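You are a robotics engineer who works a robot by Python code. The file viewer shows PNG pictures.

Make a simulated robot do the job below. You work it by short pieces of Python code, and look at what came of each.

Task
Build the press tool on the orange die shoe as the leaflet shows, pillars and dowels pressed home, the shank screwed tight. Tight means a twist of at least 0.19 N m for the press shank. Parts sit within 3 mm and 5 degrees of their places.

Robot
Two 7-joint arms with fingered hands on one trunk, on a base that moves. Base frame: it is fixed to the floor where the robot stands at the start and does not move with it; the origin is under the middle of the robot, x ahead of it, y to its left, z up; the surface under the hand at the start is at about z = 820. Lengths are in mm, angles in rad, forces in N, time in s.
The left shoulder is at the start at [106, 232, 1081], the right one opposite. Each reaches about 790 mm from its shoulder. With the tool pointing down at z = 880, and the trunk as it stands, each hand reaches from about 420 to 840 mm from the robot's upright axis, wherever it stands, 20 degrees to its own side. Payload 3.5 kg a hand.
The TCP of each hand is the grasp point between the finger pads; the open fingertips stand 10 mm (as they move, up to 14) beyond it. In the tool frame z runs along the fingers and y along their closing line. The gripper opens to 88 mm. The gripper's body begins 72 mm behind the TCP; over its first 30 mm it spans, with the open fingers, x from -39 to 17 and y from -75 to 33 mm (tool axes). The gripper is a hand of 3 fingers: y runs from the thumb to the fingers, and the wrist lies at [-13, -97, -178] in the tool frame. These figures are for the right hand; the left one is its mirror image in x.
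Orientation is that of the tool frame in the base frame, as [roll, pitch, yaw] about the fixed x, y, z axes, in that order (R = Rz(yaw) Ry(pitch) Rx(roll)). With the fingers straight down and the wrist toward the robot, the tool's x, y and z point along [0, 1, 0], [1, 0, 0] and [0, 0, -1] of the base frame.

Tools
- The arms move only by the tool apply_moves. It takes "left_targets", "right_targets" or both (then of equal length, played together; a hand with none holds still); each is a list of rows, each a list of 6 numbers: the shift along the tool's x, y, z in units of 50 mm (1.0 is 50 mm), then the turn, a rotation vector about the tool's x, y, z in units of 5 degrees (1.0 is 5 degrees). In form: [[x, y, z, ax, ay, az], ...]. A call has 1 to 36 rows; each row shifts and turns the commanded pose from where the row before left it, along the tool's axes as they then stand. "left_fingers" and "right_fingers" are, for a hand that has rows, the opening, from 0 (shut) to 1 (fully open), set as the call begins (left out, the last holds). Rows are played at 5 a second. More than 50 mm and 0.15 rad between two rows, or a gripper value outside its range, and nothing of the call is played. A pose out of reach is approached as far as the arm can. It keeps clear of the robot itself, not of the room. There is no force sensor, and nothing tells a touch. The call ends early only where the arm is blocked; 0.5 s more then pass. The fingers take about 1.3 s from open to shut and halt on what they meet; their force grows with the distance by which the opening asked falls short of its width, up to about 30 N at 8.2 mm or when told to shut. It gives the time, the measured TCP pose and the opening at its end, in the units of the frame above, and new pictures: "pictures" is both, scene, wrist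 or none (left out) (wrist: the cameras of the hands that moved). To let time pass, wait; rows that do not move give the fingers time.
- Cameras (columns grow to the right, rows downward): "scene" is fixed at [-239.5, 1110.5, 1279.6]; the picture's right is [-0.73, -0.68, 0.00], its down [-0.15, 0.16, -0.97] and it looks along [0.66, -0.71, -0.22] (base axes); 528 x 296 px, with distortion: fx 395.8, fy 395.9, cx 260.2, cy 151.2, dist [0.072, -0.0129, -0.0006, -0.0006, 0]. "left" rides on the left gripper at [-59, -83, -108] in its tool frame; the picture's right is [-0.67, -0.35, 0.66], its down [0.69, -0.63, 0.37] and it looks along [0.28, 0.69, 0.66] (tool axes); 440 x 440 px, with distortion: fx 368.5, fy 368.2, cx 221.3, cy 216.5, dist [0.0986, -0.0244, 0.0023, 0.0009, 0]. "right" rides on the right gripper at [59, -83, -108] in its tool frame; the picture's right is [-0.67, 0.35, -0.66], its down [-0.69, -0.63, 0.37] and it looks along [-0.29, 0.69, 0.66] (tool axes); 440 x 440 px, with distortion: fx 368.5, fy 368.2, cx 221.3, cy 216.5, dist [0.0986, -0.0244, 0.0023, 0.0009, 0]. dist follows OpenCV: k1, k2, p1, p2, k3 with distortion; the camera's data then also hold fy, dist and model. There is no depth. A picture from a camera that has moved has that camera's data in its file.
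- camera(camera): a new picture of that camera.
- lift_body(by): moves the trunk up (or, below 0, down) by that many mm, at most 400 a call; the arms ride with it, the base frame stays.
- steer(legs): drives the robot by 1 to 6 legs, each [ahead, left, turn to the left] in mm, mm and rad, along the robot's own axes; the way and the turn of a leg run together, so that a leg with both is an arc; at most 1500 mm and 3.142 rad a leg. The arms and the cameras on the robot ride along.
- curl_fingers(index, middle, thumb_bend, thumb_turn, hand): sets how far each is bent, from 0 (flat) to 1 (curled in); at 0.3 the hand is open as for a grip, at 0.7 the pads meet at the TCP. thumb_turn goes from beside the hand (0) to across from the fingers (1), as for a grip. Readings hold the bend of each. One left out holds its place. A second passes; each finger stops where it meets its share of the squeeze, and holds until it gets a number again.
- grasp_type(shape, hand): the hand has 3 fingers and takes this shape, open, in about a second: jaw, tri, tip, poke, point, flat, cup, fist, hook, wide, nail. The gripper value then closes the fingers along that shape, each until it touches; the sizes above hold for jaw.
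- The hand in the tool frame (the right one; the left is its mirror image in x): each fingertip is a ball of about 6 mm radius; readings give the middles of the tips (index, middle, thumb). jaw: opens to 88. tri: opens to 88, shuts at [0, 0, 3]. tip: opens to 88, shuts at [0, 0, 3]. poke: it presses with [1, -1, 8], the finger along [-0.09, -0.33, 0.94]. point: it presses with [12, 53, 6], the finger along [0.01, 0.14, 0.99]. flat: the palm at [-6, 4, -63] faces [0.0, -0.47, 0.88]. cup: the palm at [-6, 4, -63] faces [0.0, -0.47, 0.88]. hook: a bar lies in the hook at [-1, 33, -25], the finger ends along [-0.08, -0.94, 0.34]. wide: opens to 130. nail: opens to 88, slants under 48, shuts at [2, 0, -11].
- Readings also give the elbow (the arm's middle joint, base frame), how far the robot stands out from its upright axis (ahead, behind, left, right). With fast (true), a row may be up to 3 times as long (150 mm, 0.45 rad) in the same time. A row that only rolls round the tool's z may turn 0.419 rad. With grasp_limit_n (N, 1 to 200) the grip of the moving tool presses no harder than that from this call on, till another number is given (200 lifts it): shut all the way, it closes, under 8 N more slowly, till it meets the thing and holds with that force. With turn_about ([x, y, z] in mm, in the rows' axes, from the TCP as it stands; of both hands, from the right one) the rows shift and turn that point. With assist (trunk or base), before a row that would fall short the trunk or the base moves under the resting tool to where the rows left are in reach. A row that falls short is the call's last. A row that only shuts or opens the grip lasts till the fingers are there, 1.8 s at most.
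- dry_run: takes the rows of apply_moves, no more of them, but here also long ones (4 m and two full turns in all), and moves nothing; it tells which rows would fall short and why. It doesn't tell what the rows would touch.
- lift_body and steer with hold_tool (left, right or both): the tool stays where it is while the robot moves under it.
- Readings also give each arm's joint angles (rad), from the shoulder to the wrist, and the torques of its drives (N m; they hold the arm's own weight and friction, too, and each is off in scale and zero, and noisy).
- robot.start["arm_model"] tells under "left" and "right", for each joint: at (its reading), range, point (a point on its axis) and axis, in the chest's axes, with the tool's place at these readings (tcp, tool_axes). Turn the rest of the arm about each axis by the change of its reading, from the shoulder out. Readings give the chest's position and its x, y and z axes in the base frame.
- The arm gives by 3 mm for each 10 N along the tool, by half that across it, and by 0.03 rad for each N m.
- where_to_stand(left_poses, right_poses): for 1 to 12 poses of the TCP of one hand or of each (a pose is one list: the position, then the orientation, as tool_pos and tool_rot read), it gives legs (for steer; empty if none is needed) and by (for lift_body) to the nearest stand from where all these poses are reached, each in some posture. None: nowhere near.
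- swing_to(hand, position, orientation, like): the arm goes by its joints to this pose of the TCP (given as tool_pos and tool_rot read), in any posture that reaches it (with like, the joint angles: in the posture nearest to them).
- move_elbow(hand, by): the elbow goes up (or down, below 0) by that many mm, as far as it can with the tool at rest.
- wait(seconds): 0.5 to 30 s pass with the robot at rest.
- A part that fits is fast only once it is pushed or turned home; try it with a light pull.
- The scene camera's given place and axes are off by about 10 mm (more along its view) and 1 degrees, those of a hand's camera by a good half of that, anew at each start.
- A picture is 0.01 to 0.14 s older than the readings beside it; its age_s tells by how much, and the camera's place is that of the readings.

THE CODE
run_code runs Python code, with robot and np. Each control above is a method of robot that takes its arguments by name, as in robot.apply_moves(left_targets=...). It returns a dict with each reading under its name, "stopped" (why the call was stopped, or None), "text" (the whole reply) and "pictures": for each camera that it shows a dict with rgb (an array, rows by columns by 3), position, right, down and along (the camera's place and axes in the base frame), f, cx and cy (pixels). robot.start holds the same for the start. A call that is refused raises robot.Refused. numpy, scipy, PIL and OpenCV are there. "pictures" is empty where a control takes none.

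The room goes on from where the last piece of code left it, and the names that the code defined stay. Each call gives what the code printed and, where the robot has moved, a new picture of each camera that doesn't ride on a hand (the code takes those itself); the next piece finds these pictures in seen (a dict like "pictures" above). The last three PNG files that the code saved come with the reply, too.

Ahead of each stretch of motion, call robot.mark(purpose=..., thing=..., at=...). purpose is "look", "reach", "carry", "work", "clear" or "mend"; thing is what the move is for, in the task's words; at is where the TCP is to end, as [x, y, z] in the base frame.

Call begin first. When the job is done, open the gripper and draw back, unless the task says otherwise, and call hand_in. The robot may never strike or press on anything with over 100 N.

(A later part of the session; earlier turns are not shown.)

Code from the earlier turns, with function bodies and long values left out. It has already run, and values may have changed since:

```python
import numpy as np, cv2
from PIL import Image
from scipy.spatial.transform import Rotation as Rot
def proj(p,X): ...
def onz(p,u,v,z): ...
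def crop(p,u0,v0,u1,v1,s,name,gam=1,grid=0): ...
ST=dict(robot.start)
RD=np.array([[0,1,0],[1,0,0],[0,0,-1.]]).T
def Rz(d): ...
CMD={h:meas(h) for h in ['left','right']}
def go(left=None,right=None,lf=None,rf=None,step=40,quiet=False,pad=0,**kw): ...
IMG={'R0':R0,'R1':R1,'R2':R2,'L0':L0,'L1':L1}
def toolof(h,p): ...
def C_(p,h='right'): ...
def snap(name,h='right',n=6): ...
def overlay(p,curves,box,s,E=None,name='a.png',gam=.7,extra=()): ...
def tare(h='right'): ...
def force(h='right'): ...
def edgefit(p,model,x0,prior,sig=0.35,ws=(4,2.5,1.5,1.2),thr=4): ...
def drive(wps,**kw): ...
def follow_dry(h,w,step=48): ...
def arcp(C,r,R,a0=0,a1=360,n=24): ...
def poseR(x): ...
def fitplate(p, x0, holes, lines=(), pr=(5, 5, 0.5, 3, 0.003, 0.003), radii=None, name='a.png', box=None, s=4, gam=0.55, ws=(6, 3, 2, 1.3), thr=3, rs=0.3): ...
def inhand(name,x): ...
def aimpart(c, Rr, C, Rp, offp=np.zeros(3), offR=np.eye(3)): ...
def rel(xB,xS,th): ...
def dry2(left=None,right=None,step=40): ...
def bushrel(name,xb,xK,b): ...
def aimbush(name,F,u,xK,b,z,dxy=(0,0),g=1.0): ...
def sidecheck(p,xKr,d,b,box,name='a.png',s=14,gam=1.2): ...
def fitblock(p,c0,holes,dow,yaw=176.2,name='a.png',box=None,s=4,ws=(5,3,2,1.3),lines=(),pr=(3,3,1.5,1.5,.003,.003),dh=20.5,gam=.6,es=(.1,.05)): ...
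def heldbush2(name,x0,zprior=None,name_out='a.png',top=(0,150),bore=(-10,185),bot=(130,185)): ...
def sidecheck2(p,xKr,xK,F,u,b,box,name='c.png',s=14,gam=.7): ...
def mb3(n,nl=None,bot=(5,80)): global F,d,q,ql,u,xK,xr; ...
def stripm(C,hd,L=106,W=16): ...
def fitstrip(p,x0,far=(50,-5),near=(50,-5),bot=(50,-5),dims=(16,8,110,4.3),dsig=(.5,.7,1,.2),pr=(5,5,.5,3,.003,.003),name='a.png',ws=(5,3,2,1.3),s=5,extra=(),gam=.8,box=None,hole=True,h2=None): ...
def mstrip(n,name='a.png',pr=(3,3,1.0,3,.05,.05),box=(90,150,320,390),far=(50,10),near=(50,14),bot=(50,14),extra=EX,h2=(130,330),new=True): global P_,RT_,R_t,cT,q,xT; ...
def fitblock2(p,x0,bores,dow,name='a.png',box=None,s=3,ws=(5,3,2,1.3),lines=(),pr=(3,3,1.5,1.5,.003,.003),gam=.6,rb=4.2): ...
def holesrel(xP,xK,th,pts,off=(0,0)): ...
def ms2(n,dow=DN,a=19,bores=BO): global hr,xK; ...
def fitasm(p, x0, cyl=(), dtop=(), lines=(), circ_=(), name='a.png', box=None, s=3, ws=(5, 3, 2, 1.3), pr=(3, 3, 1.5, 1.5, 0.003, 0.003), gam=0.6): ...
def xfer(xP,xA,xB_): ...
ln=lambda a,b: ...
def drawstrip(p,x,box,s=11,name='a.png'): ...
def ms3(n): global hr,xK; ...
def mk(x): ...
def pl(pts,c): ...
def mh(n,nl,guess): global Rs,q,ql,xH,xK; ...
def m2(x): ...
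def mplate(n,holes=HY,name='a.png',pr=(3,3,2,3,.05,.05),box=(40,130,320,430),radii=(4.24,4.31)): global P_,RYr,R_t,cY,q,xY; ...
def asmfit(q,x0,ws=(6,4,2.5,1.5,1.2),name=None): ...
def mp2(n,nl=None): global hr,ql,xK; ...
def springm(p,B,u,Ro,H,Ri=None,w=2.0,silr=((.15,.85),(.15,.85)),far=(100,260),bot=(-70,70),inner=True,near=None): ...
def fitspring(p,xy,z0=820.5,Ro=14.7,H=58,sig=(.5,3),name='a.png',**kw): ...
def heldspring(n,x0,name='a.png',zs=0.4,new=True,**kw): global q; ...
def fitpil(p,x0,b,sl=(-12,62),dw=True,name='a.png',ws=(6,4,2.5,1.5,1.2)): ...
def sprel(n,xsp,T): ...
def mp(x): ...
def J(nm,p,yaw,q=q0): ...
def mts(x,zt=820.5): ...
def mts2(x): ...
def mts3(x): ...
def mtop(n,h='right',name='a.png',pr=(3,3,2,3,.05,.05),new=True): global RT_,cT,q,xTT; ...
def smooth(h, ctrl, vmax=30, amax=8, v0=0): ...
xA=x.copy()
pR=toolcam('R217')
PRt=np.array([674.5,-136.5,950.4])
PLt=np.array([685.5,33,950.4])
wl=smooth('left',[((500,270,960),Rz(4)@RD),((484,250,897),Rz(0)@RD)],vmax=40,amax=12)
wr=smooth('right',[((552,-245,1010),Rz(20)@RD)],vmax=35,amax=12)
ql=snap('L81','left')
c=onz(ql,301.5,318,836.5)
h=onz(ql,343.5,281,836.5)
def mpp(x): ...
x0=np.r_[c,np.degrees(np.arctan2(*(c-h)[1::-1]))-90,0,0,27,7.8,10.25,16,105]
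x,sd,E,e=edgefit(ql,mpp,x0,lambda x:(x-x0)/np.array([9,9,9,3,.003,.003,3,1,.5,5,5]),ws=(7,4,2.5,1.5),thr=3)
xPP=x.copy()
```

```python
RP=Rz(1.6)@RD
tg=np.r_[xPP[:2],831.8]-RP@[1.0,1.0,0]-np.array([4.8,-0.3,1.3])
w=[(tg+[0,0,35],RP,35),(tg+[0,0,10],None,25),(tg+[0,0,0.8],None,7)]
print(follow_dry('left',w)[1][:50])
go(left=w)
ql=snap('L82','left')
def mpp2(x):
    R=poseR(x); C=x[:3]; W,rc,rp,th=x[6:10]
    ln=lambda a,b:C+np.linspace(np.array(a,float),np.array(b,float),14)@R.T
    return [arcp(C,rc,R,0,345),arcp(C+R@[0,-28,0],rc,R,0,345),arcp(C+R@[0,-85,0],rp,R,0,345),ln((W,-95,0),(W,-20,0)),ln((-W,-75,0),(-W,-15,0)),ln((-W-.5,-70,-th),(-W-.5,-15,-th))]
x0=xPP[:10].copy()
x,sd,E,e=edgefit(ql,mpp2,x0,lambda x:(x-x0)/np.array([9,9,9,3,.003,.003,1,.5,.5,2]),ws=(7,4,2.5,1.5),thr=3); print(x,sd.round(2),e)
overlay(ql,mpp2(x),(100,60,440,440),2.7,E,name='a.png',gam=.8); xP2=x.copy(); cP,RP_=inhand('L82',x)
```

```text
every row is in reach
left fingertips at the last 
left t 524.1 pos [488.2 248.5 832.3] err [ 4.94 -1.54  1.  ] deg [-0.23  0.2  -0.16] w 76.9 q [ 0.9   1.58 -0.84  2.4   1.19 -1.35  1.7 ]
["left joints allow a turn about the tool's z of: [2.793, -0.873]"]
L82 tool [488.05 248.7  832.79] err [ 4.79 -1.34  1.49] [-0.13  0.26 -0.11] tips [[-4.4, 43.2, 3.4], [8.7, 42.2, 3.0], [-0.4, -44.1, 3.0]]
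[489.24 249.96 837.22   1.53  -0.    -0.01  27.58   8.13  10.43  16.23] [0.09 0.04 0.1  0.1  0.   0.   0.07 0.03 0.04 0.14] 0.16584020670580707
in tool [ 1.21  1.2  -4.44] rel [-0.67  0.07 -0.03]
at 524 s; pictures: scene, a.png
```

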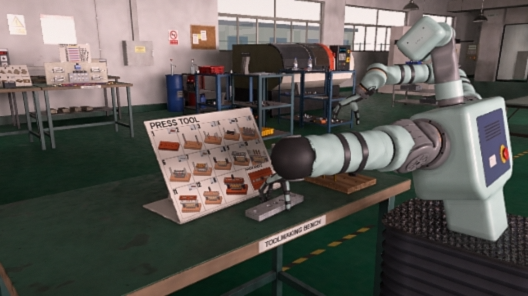

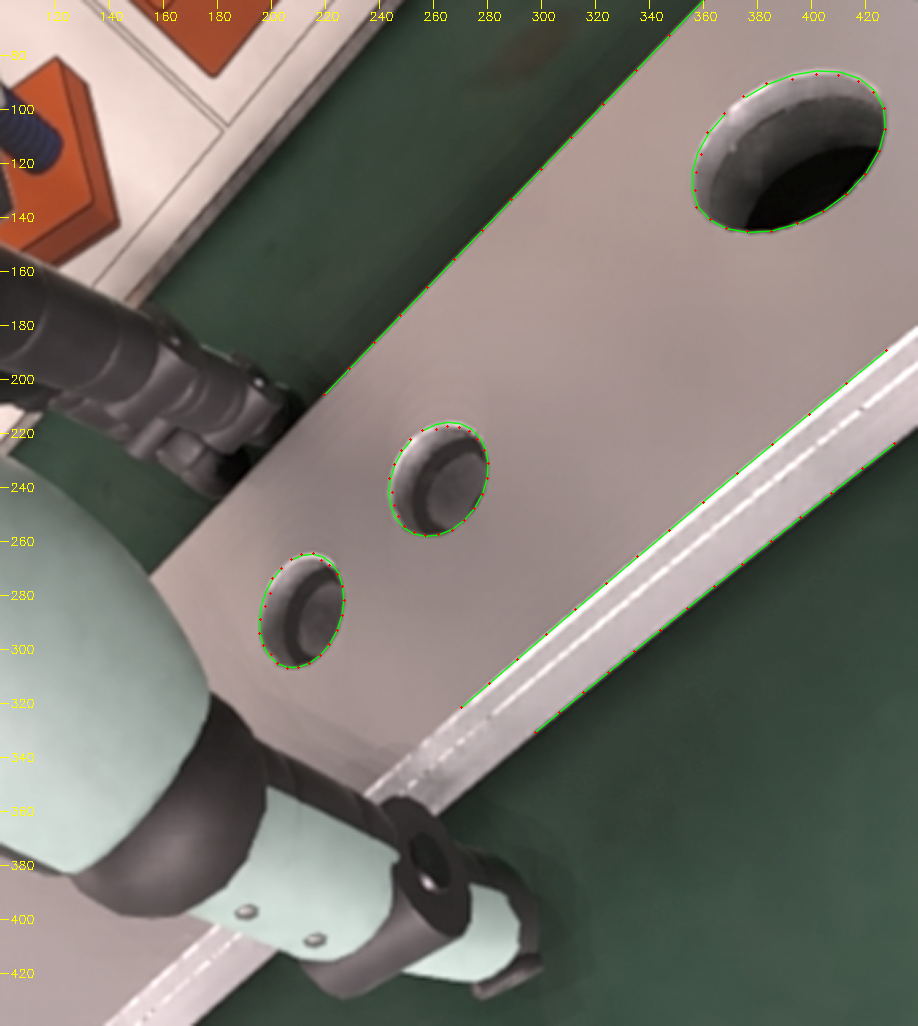

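```python
q=C_(IMG['R218'],'right')
xA=fitasm(q,xA,cyl=[(0,85,10,50,85)],circ_=[(0,85,89.6,7.7),(0,0,17.8,4.3),(0,28,17.8,4.3),(0,-28,17.8,4.3)],ws=(8,4,2,1.3),pr=(10,10,3,3,.003,.003),s=4,name='b.png'); xAr=xA.copy()
P,R=CMD['left']
go(left=[(P+[0,0,-1.0],None)],lf=0.0,grasp_limit_n=200); 
print(ST['left_gripper_width'])
if ST['left_gripper_width']>56: go(left=[(CMD['left'][0],None)],lf=0.0)
tare('left')
def mpl(n,name='a.png',pr=(3,3,2,3,.05,.05),new=True):
    global ql,cP,RP_,xPl
    ql=snap(n,'left') if new else C_(IMG[n],'left'); P_,R_t=toolof('left',IMG[n]); Rp=R_t@RP_; yaw=np.degrees(np.arctan2(Rp[1,0],Rp[0,0])); rv=Rot.from_matrix(Rp@Rz(-yaw)).as_rotvec()
    W=27.58
    xPl=fitplate(ql,np.r_[P_+R_t@cP,yaw,rv[:2]],[(0,0,0),(0,-28,0),(0,-85,1)],lines=[((W,-95,0),(W,-20,0)),((-W,-75,0),(-W,-15,0))],radii=[8.13,10.43],pr=pr,ws=(7,4,2,1.3),name=name,box=(100,50,440,440),s=2.5,rs=.05,gam=.8); cP,RP_=inhand(n,xPl)
cP=cP+[0,1,-1]; mpl('L83')
```

```text
asm [680.6  -51.31 861.64] yaw 176.29 tilt [ 0.24 -0.2 ] sd [0.52 0.39 0.54 0.2 ] [0.07 0.14] e 0.23
left t 524.7 pos [487.5 250.  831.2] err [ 4.24 -0.04  0.9 ] deg [-0.23  0.2  -0.16] w 67.9 q [ 0.9   1.58 -0.84  2.4   1.18 -1.35  1.7 ]
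["left joints allow a turn about the tool's z of: [2.793, -0.873]"]
67.9
left t 525.4 pos [487.1 250.  831.3] err [ 3.84 -0.04  1.  ] deg [-0.23  0.2  -0.16] w 60.5 q [ 0.9   1.58 -0.84  2.41  1.18 -1.35  1.7 ]
["left joints allow a turn about the tool's z of: [2.793, -0.873]"]
L83 tool [485.76 248.93 832.12] err [ 2.5  -1.11  1.82] [-0.15  0.22 -0.13] tips [[-4.8, 43.8, 3.6], [8.9, 33.7, 3.2], [-0.4, -30.6, 3.6]]
plate [487.76 250.09 837.34] yaw 1.73 tilt [ 0.17 -0.48] r [ 8.09 10.4 ] sd [0.1  0.05 0.12 0.15] [0.17 0.12] e 0.29
in tool [ 1.1   2.01 -5.22] rel [-0.71  0.3  -0.27]
at 525 s; pictures: scene, b.png, a.png
```

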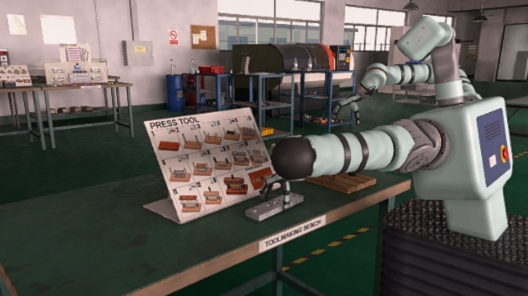

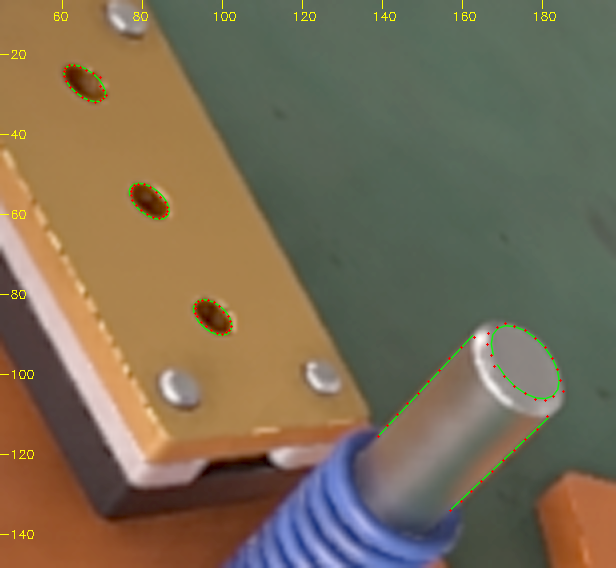

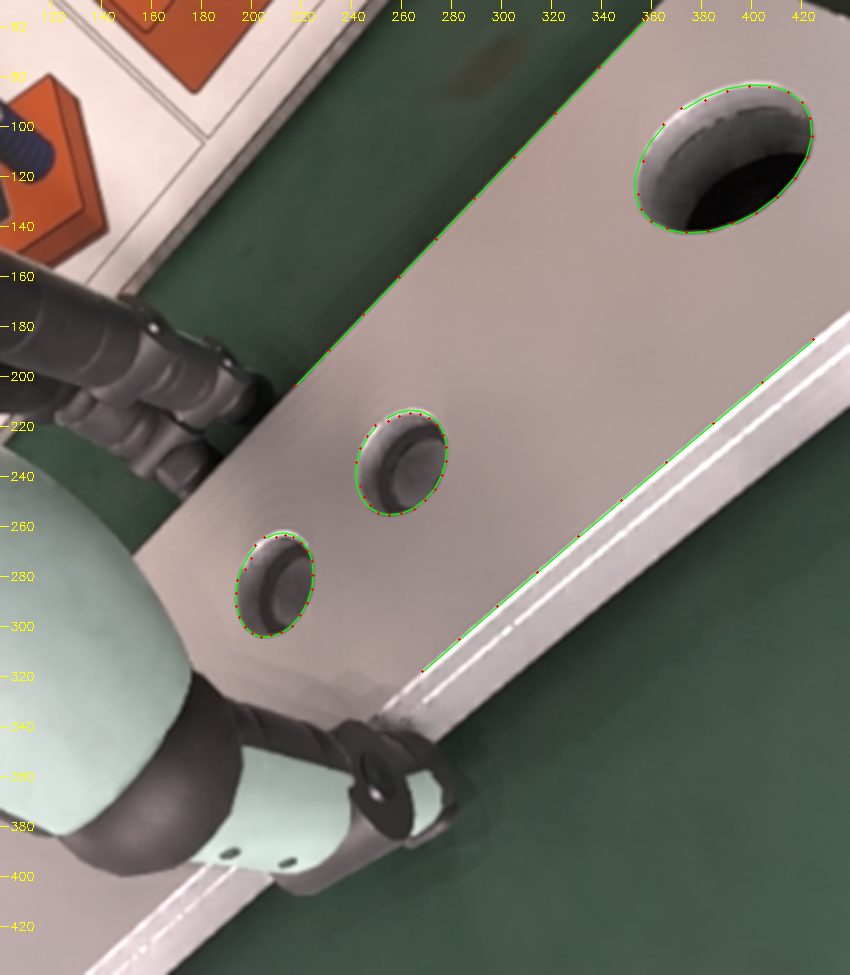

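```python
print(ST['left_bend'])
P,R=CMD['left']
go(left=[(P+[0,0,1.5],None)],lf=0.0,pad=1); print(ST['left_bend'],ST['left_fingertips'],ST['left_gripper_width']); force('left')
mpl('L84')
```

```text
[0.34, 0.45, 0.46, 0.99]
left t 526.0 pos [487.5 248.4 831.3] err [ 4.24 -1.64 -0.5 ] deg [-0.29  0.26 -0.27] w 49.9 q [ 0.9   1.58 -0.84  2.41  1.19 -1.35  1.7 ]
["left joints allow a turn about the tool's z of: [2.793, -0.873]"]
[0.43, 0.45, 0.56, 1.0] [[-3.5, 32.6, 7.3], [9.8, 33.7, 3.1], [-0.3, -28.7, 3.5]] 49.9
force on thing ~ [-0.   1.1  4.4] dtau [ 1.87  1.01  1.01  0.01 -0.5  -0.21  0.06]
L84 tool [485.82 248.19 830.67] err [ 2.56 -1.85 -1.13] [-0.23  0.48 -0.19] tips [[-3.5, 32.6, 7.3], [9.8, 33.7, 3.1], [-0.3, -28.7, 3.5]]
plate [488.88 249.27 835.75] yaw 1.84 tilt [ 0.31 -0.5 ] r [ 8.15 10.33] sd [0.1  0.05 0.12 0.14] [0.18 0.12] e 0.22
in tool [ 0.99  3.05 -5.11] rel [-0.99  0.51 -0.43]
at 526 s; pictures: scene, a.png
```

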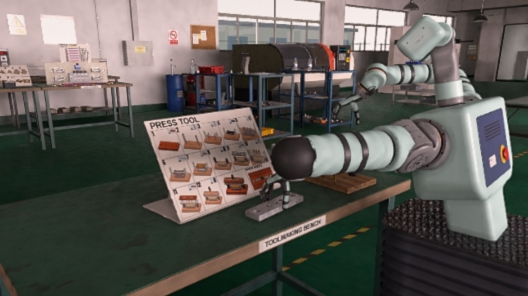

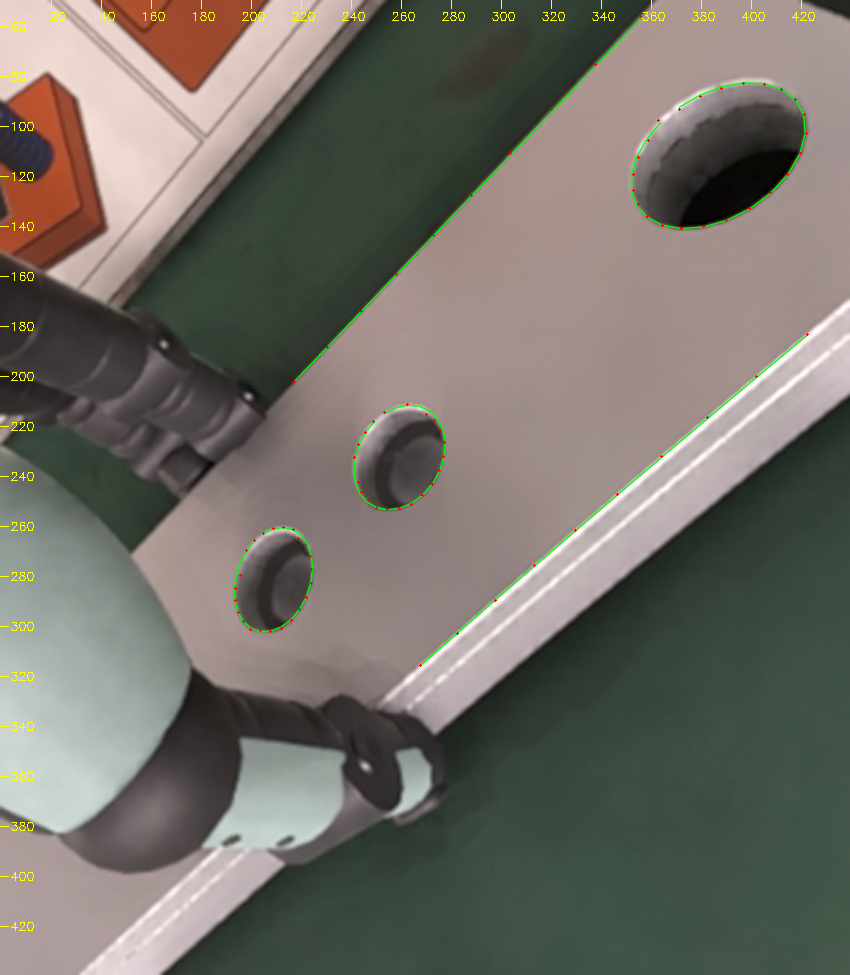

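```python
robot.mark(purpose="carry",thing="punch plate",at=[679,-52,916])
P,R=CMD['left']
Rp=Rz(-3.75)
Pt,Rt=aimpart(cP+[0,0,1.0],Rot.from_rotvec(np.radians([-0.5,0.3,-0.2])).as_matrix()@RD,np.array([680,-51.5,974.0]),Rp,offp=np.array([4,-1,1.]))
print(Pt,np.degrees(Rot.from_matrix(Rt@RD.T).as_rotvec()))
w=smooth('left',[(P+[1,-3,40],None),((503,170,950),Rz(0)@RD),((570,20,978),Rz(-2)@RD),((645,-43,976),Rt),(Pt,Rt)],vmax=34,amax=8)
print(follow_dry('left',w))
```

```text
[672.85 -51.29 968.92] [-0.28  0.51 -3.95]
(17, 'every row is in reach\nleft fingertips at the last pose, as now bent (base frame): [[710.0, -58.0, 966.0], [711.0, -45.0, 969.0], [649.0, -50.0, 969.0]]')
at 526 s; pictures: scene
```

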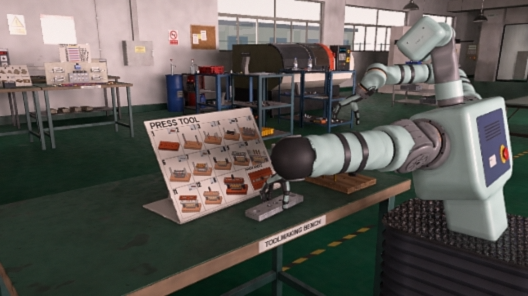

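```python
w=smooth('left',[(P+[1,-3,40],None),((503,170,953),Rz(0)@RD),((570,20,984),Rz(-2)@RD),((645,-43,983),Rt),(Pt+[0,0,7],Rt)],vmax=34,amax=8)
go(left=w); force('left'); tare('left')
mpl('L85'); q=snap('R219')
Image.fromarray(IMG['L85']['rgb']).resize((880,880),Image.BICUBIC).save('b.png'); crop(q,0,0,240,220,4,'c.png',gam=.7,grid=20);
```

```text
left t 530.3 pos [679.1 -51.1 978.2] err [6.25 0.19 2.28] deg [-0.39 -0.1   0.07] w 47.8 q [ 1.78  0.49 -0.98  1.3   1.52 -1.84  1.62]
["left joints allow a turn about the tool's z of: [1.571, -1.047]"]
force on thing ~ [-4.  -1.3 20.5] dtau [15.37 -0.94  4.74  1.41 -0.87  0.19  0.09]
L85 tool [676.97 -51.44 978.71] err [ 4.12 -0.15  2.8 ] [-0.42 -0.01  0.23] tips [[-4.9, 34.5, 5.4], [9.3, 34.3, 4.3], [0.2, -28.1, 3.2]]
plate [682.14 -49.9  976.77] yaw -3.14 tilt [-5.27 -2.08] r [ 8.02 10.42] sd [0.17 0.06 0.19 0.24] [0.28 0.27] e 0.51
in tool [1.9  5.07 1.88] rel [-2.85 -4.43 -0.54]
R219 tool [ 558.32 -246.84 1010.34] err [ 6.32 -1.84  0.34] [ 0.01 -0.14 -0.13] tips [[4.9, 43.0, 4.1], [-9.1, 42.6, 3.0], [0.9, -43.3, 2.7]]
at 530 s; pictures: scene, a.png, b.png, c.png
```

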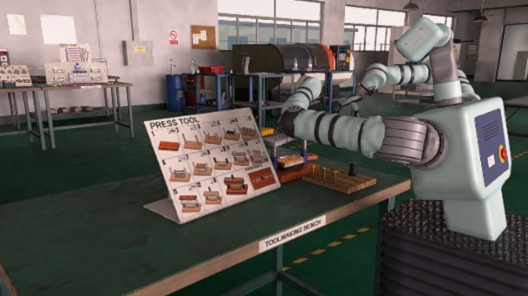

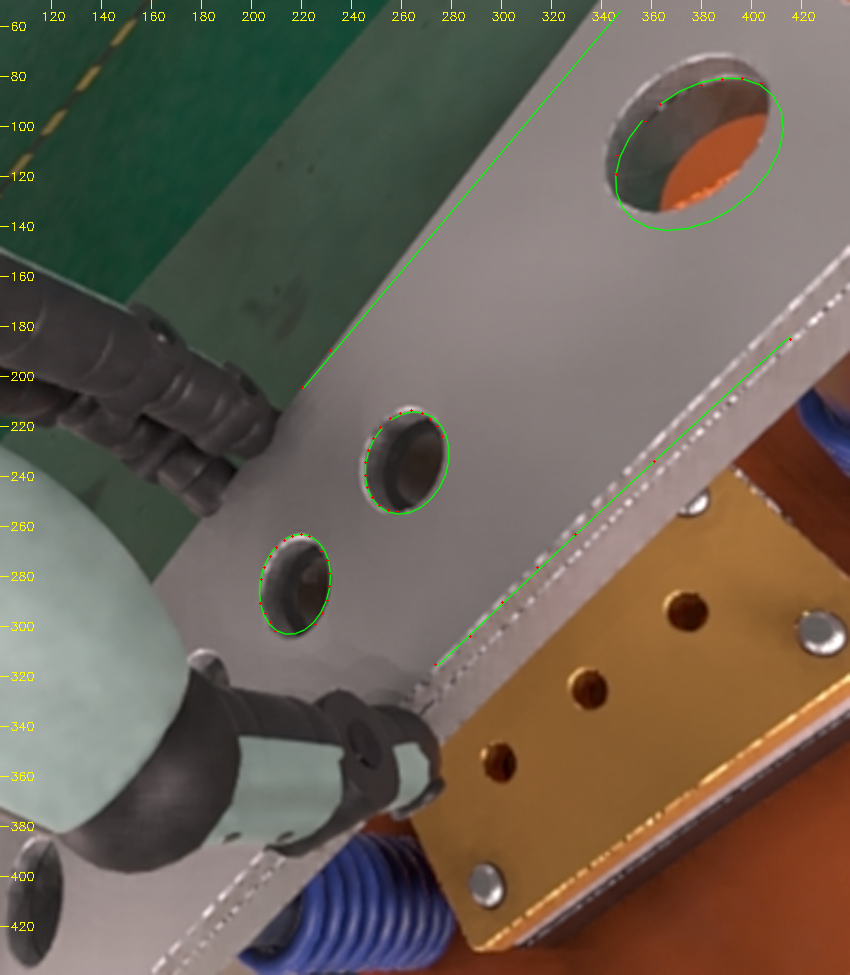

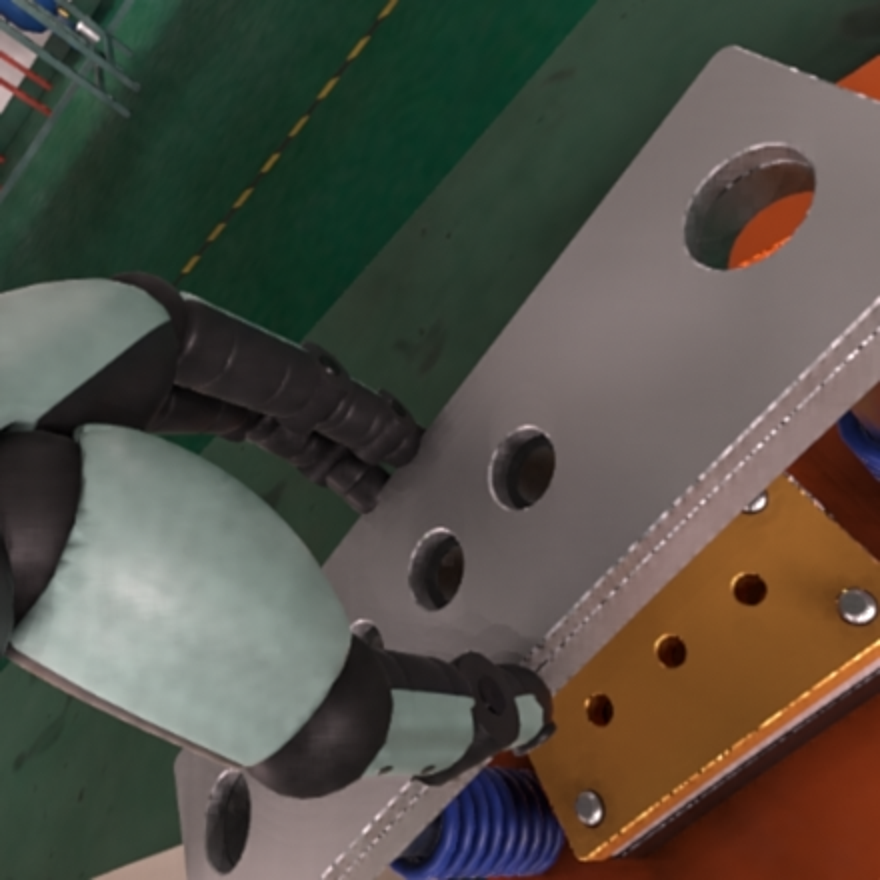

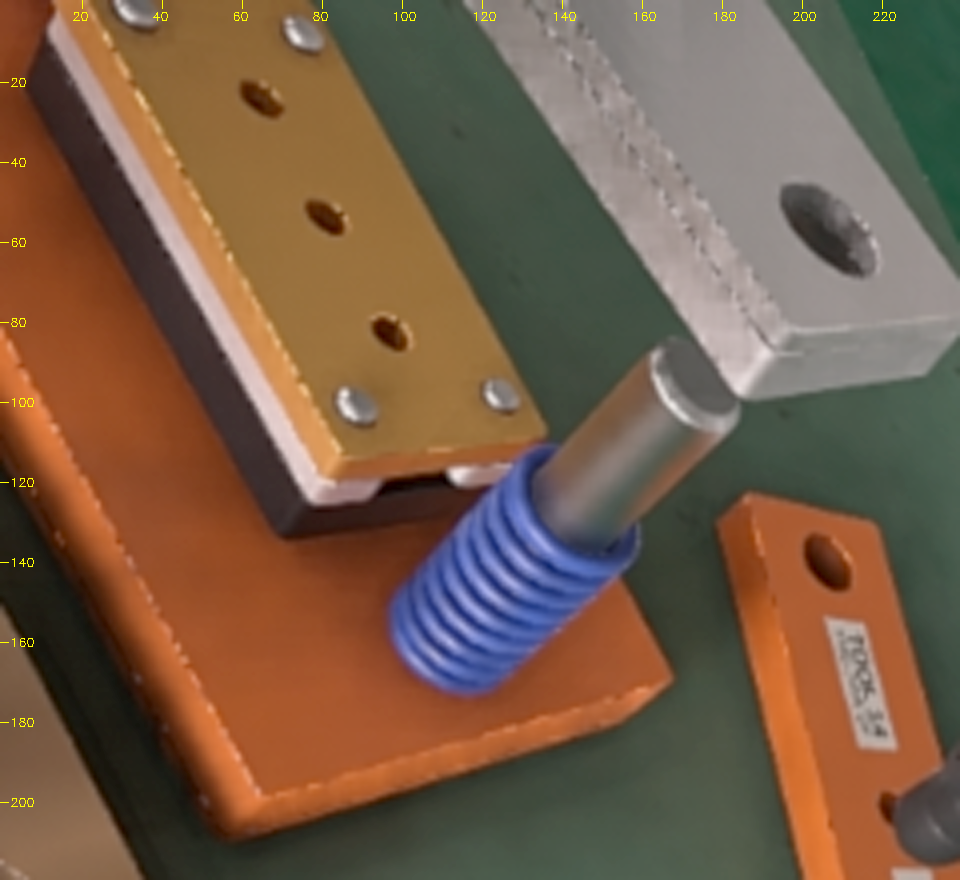

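```python
from scipy.optimize import least_squares
pts=np.array([[0,0,0],[0,-28,0],[0,-85,0],[0,85,0]],float); uv=np.array([[217.8,284],[261,233.5],[375,103],[114,410.5]])
def f(y):
    return np.r_[(proj(ql,y[:3]+pts@poseR(y).T)-uv).ravel(),(y[5]-0)/0.05]
s=least_squares(f,xPl[:6]); print(s.x,np.degrees(s.x[4:]),s.fun)
W=27.58
HP=[(0,0,0),(0,-28,0),(0,-85,1),(0,85,1)]; LP=[((W,-95,0),(W,-20,0)),((-W,-75,0),(-W,-15,0)),((-W-.5,-65,-16),(-W-.5,-15,-16)),((-W-.5,35,-16),(-W-.5,65,-16))]
xPl=fitplate(ql,s.x,HP,lines=LP,radii=[8.13,10.43],pr=(3,3,3,3,.05,.05),ws=(5,3,2,1.3),name='a.png',box=(80,20,440,440),s=2.4,rs=.05,gam=.8); cP,RP_=inhand('L85',xPl)
SH3=[(0,0,17.8,4.3),(0,28,17.8,4.3),(0,-28,17.8,4.3)]
xAl=fitasm(ql,xA,circ_=SH3+[(19,45,20.3,3.3),(19,-45,20.3,3.3)],ws=(8,4,2,1.3),pr=(10,10,2,3,.003,.003),s=4,name='b.png')
def ends(xP,xS,th=16):
    Rs=poseR(xS); Rp=poseR(xP); out=[]
    for nm,b in (('right',-85),('left',85)):
        d=Rz(3.75)@(xP[:3]+Rp@[0,b,-th]-(xS[:3]+Rs@[0,-b,89.6])); print(nm,'hole bottom - pillar top',d); out.append(d)
    return out
ends(xPl,xAl); print(ST['left_fingertips'])
```

```text
[679.93 -50.72 978.09  -2.31  -0.13  -0.  ] [-7.49 -0.  ] [ 0.56  0.6   0.47  0.27 -0.48 -0.39 -0.53 -0.46 -0.  ]
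plate [680.91 -50.27 977.42] yaw -2.05 tilt [-7.27 -0.12] r [ 7.91 10.32] sd [0.04 0.03 0.06 0.04] [0.04 0.14] e 0.34
in tool [1.44 3.86 1.25] rel [-0.95 -6.55 -1.64]
asm [679.4  -53.23 861.48] yaw 177.40 tilt [ 0.35 -0.07] sd [0.13 0.1  0.27 0.09] [0.17 0.16] e 0.27
right hole bottom - pillar top [ 2.32  2.29 21.73]
left hole bottom - pillar top [ 0.79  0.89 -0.79]
[[-4.9, 34.5, 5.4], [9.3, 34.3, 4.3], [0.2, -28.1, 3.2]]
at 530 s; pictures: a.png, b.png
```

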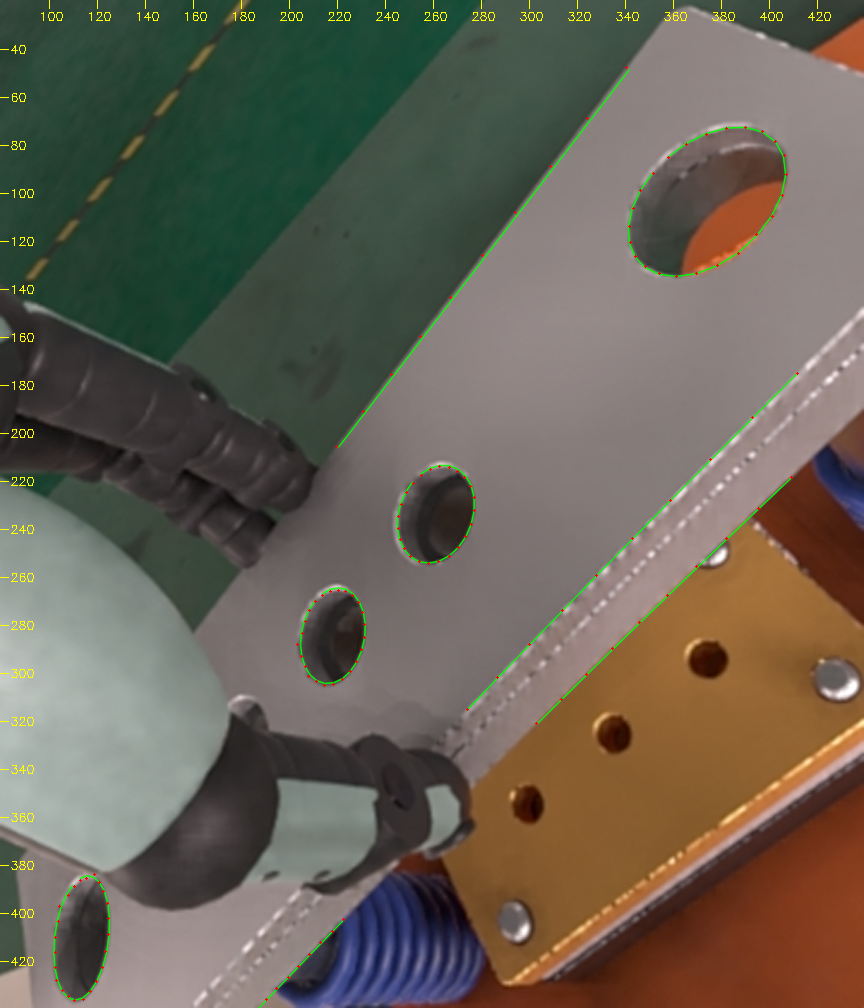

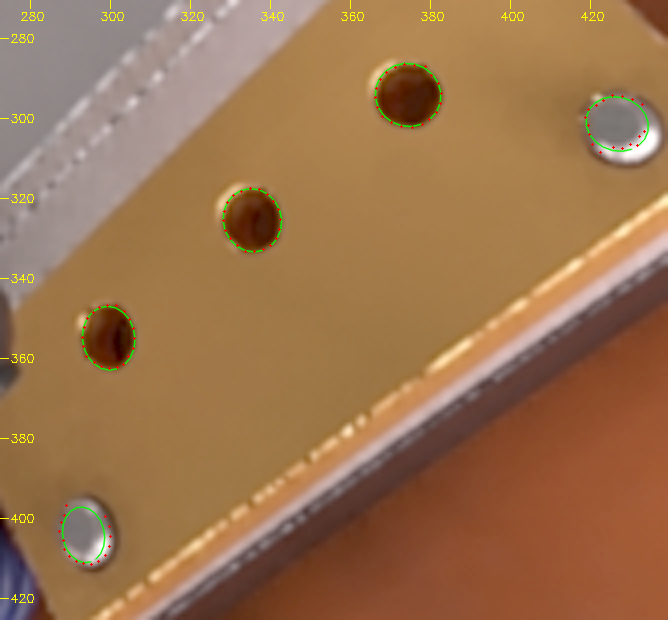

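```python
q=C_(IMG['R219'],'right')
xAr=fitasm(q,xA,cyl=[(0,85,10,55,85)],circ_=[(0,85,89.6,7.7)]+SH3+[(19,45,20.3,3.3),(-19,45,20.3,3.3),(19,-45,20.3,3.3),(-19,-45,20.3,3.3)],ws=(6,4,2,1.3),pr=(10,10,3,3,.003,.003),s=5,name='b.png')
x0=xPl[:6].copy(); x0[:3]+=xAr[:3]-xAl[:3]; x0[3]+=xAr[3]-xAl[3]
LR=[((-W-.5,-100,-16),(-W-.5,-10,-16)),((W,-100,0),(W,-30,0)),((-24,-105,-16),(24,-105,-16)),((-24,-104.6,0),(24,-104.6,0))]
xPr=fitplate(q,x0,[(0,-85,0)],lines=LR,radii=[10.43],pr=(3,3,3,.5,.005,.005),ws=(6,3,2,1.3),name='a.png',box=(110,0,260,120),s=6,rs=.05,gam=.8)
ends(xPr,xAr);
```

```text
asm [680.96 -51.08 861.61] yaw 176.06 tilt [ 0.23 -0.26] sd [0.36 0.29 0.38 0.11] [0.07 0.12] e 0.35
plate [684.65 -47.81 976.47] yaw -2.64 tilt [-7.1  -0.41] r [10.36] sd [0.77 0.25 0.52 0.25] [0.19 0.19] e 0.23
right hole bottom - pillar top [ 5.94  2.58 20.22]
left hole bottom - pillar top [ 2.23  1.26 -1.44]
at 530 s; pictures: b.png, a.png
```

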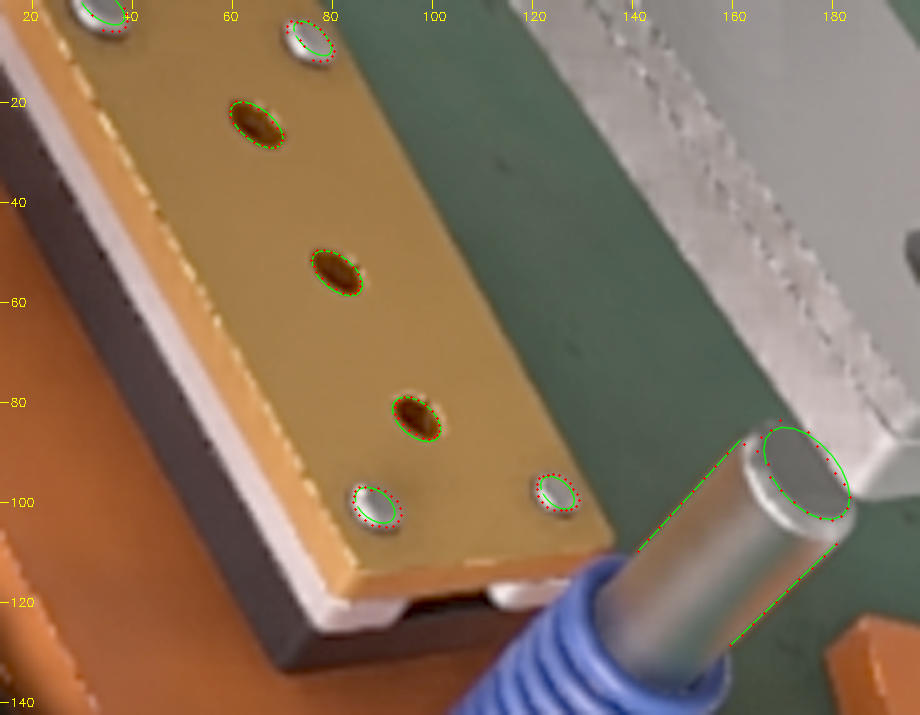

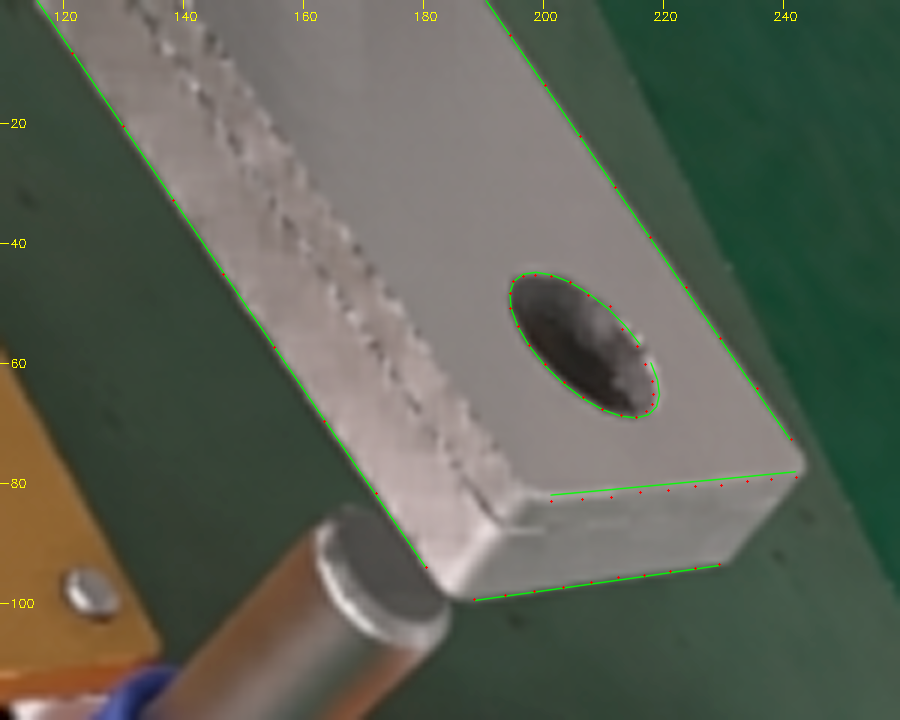

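```python
P,R=CMD['left']; Rn=Rz(-0.65)@R
d=Rz(-3.75)@np.array([-1.7,-3.0,0])
go(left=[(P+d*0.7+[0,0,-5],Rn,10),(P+d+[0,0,-10],Rn,10),(P+d+[0,0,-13],Rn,10)]); force('left')
def mp3(n,x0=None,name='a.png',ws=(6,4,2,1.3)):
    global ql,cP,RP_,xPl,xAl
    ql=snap(n,'left') if n not in IMG else C_(IMG[n],'left'); P_,R_t=toolof('left',IMG[n])
    if x0 is None:
        Rp=R_t@RP_; yaw=np.degrees(np.arctan2(Rp[1,0],Rp[0,0])); rv=Rot.from_matrix(Rp@Rz(-yaw)).as_rotvec(); x0=np.r_[P_+R_t@cP,yaw,rv[:2]]
    xPl=fitplate(ql,x0,HP,lines=LP,radii=[8.0,10.35],pr=(3,3,3,3,.05,.05),ws=ws,name=name,box=(80,20,440,440),s=2.4,rs=.05,gam=.8); cP,RP_=inhand(n,xPl)
    xAl=fitasm(ql,xAl,circ_=SH3+[(19,45,20.3,3.3),(19,-45,20.3,3.3)],ws=(8,4,2,1.3),pr=(10,10,1,3,.003,.003),s=4,name=None); return ends(xPl,xAl)
ql=snap('L86','left'); P_,R_t=toolof('left',IMG['L86'])
mp3('L86',np.r_[P_+R_t@cP,-2.7,0,0],ws=(9,6,4,2,1.3))
crop(ql,340,60,440,160,8,'b.png',gam=.8,grid=10); q=snap('R220'); crop(q,110,20,260,150,6,'c.png',gam=.7,grid=20);
```

```text
left t 531.4 pos [684.1 -53.6 971.1] err [13.14  0.57  8.18] deg [-0.22 -0.86  0.49] w 18.4 q [ 1.76  0.48 -0.99  1.29  1.48 -1.82  1.61]
["left joints allow a turn about the tool's z of: [1.571, -1.047]"]
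force on thing ~ [-25.3   2.  -23.9] dtau [-13.4   -9.85  -8.44   3.78   5.75  -0.28  -0.31]
L86 tool [682.53 -54.09 972.2 ] err [11.57  0.08  9.29] [-0.16 -0.96  0.38] tips [[-6.1, 19.9, 3.1], [9.0, 20.9, 3.8], [-3.5, 12.3, -8.7]]
plate [690.54 -53.54 968.43] yaw -1.10 tilt [  2.05 -14.05] r [ 8.07 10.37] sd [0.12 0.07 0.12 0.07] [0.1  0.56] e 0.31
in tool [1.17 7.91 3.83] rel [-13.47   3.1   -3.04]
asm [679.73 -52.49 859.22] yaw 176.91 tilt [ 0.25 -0.09] sd [0.13 0.12 0.3  0.09] [0.17 0.17] e 0.45
right hole bottom - pillar top [18.18  1.06  1.07]
left hole bottom - pillar top [11.45  0.71  7.13]
R220 tool [ 557.74 -248.89 1009.45] err [ 5.74 -3.89 -0.55] [-0.01 -0.02 -0.25] tips [[4.9, 43.0, 4.1], [-9.1, 42.6, 3.0], [0.9, -43.3, 2.7]]
at 534 s; pictures: scene, a.png, b.png, c.png
```

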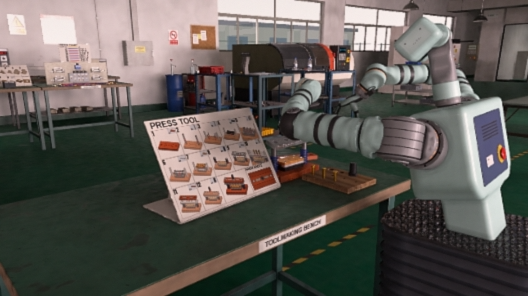

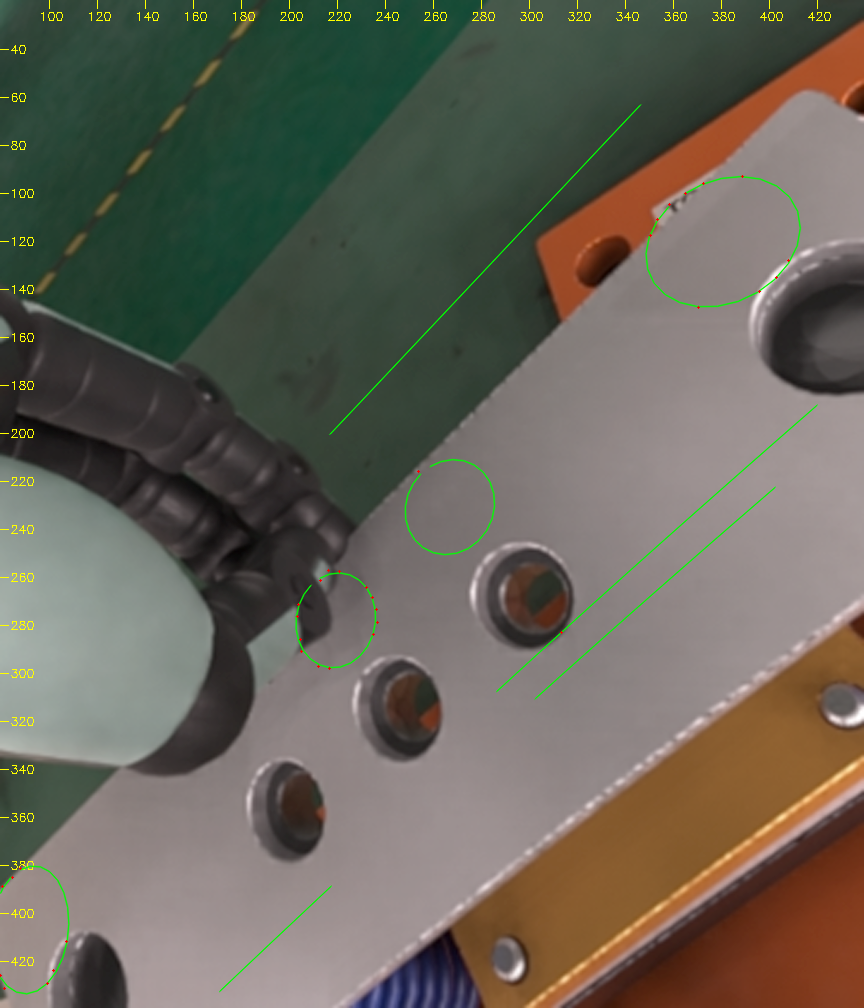

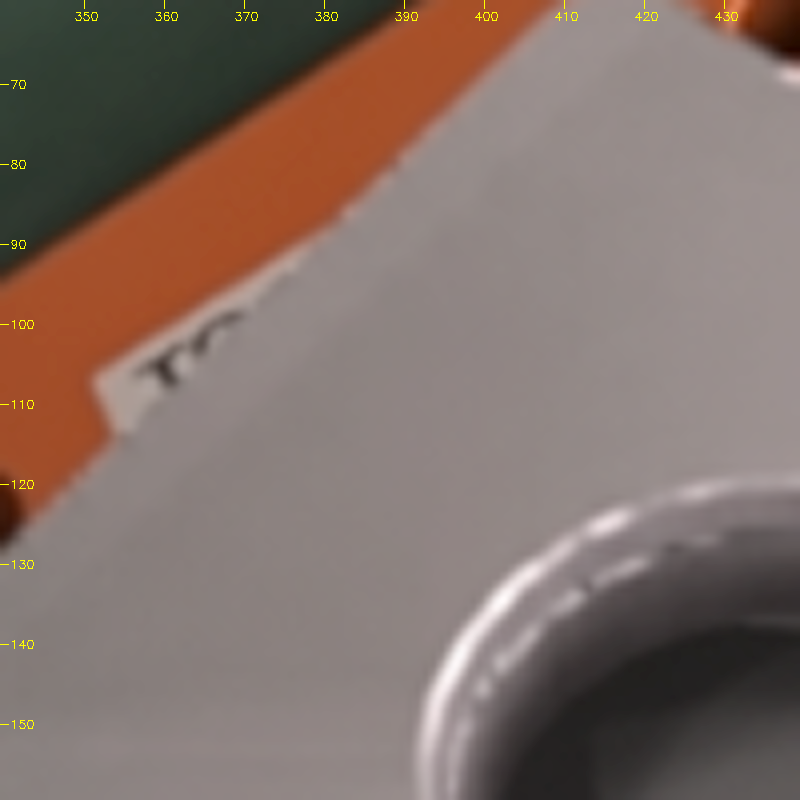

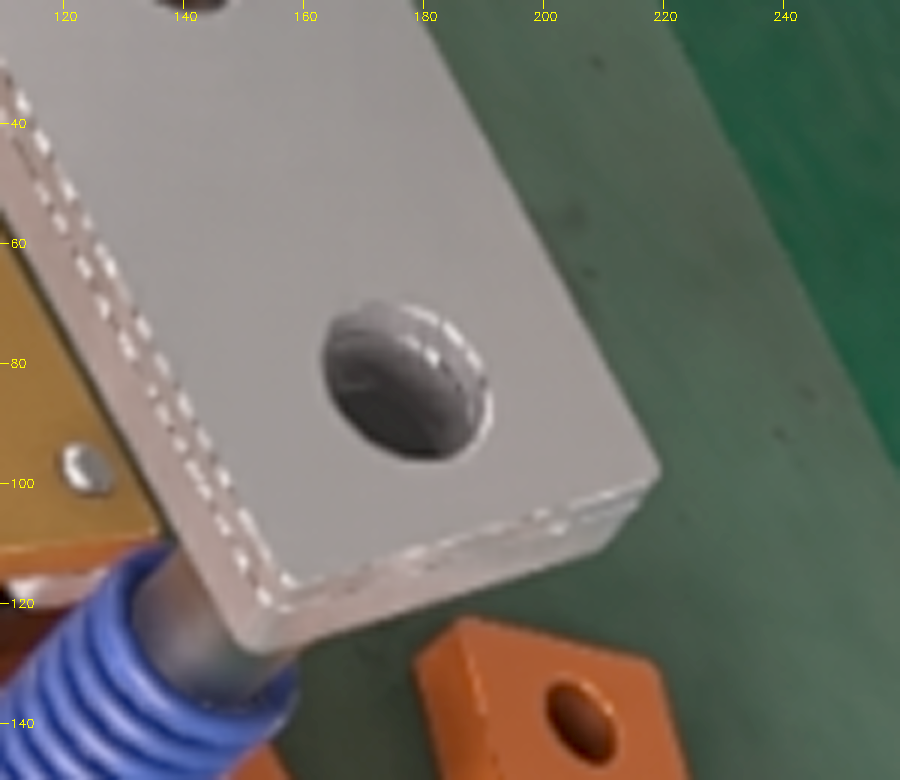

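```python
ql=C_(IMG['L86'],'left')
pts=np.array([[0,0,0],[0,-28,0],[0,28,0],[0,-85,0],[0,85,0]],float); uv=np.array([[245,314.5],[296.5,267.5],[198.5,357],[430,151],[115.5,434]])
def f(y): return np.r_[(proj(ql,y[:3]+pts@poseR(y).T)-uv).ravel(),(y[5]+0.3)/0.1]
s=least_squares(f,[672,-52,962,-3,0,-0.3]); print(s.x,np.degrees(s.x[4:]),s.fun)
xPl=fitplate(ql,s.x,HP+[(0,28,0)],lines=[((W,-95,0),(W,-20,0)),((-W-.5,-55,-16),(-W-.5,45,-16))],radii=[8.0,10.35],pr=(3,3,3,3,.1,.2),ws=(8,5,3,2,1.3),name='a.png',box=(60,40,440,440),s=2.4,rs=.05,gam=.8); cP,RP_=inhand('L86',xPl)
xAl2=np.r_[679.4,-53.2,861.0,177.0,0.005,0]
ends(xPl,xAl2)
q=C_(IMG['R220'],'right')
xAr=fitasm(q,xAr,circ_=SH3+[(19,45,20.3,3.3),(-19,45,20.3,3.3),(19,-45,20.3,3.3)],ws=(6,4,2,1.3),pr=(10,10,1,3,.003,.003),s=5,name=None)
x0=xPl[:6].copy(); x0[:3]+=xAr[:3]-xAl2[:3]
xPr=fitplate(q,x0,[(0,-85,0)],lines=LR,radii=[10.43],pr=(3,3,3,1,.02,.1),ws=(8,5,3,2,1.3),name='b.png',box=(90,0,260,150),s=5,rs=.05,gam=.8)
ends(xPr,xAr)
P_,R_t=toolof('left',IMG['L86']); Rp=poseR(xPl)
for nm,t in zip(('index','middle','thumb'),ST['left_fingertips']): print(nm,Rp.T@(P_+R_t@np.array(t)-xPl[:3]))
print(ST['left_bend'],ST['left_tool_pos'],CMD['left'][0])
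```

```text
[672.94 -52.86 962.95  -4.32  -0.04  -0.3 ] [ -2.5  -17.19] [-0.2  -0.14  0.19  0.09 -0.11 -0.09  0.    0.02  0.12  0.1  -0.  ]
plate [672.65 -52.87 962.79] yaw -4.38 tilt [ -2.89 -18.53] r [ 7.79 10.36] sd [0.06 0.04 0.07 0.04] [0.07 0.16] e 0.18
in tool [  0.56 -10.02   9.32] rel [-18.22  -1.11   0.21]
right hole bottom - pillar top [-4.06 -0.09 -0.39]
left hole bottom - pillar top [ 0.73 -0.15 -5.52]
asm [681.49 -51.97 859.15] yaw 176.87 tilt [ 0.13 -0.27] sd [0.47 0.37 0.5  0.15] [0.14 0.15] e 0.27
plate [674.07 -52.53 960.9 ] yaw -4.73 tilt [ -2.34 -17.63] r [10.36] sd [0.74 0.21 0.71 0.26] [0.39 0.43] e 0.14
right hole bottom - pillar top [-4.65 -1.12 -1.61]
left hole bottom - pillar top [ 0.49 -1.16 -4.57]
index [30.37 -6.57 -3.57]
middle [31.09  8.54 -4.26]
thumb [26.84 -4.24 10.06]
[0.58, 0.57, 0.81, 1.0] [684.1, -53.6, 971.1] [670.96 -54.17 962.92]
at 534 s; pictures: a.png, b.png
```

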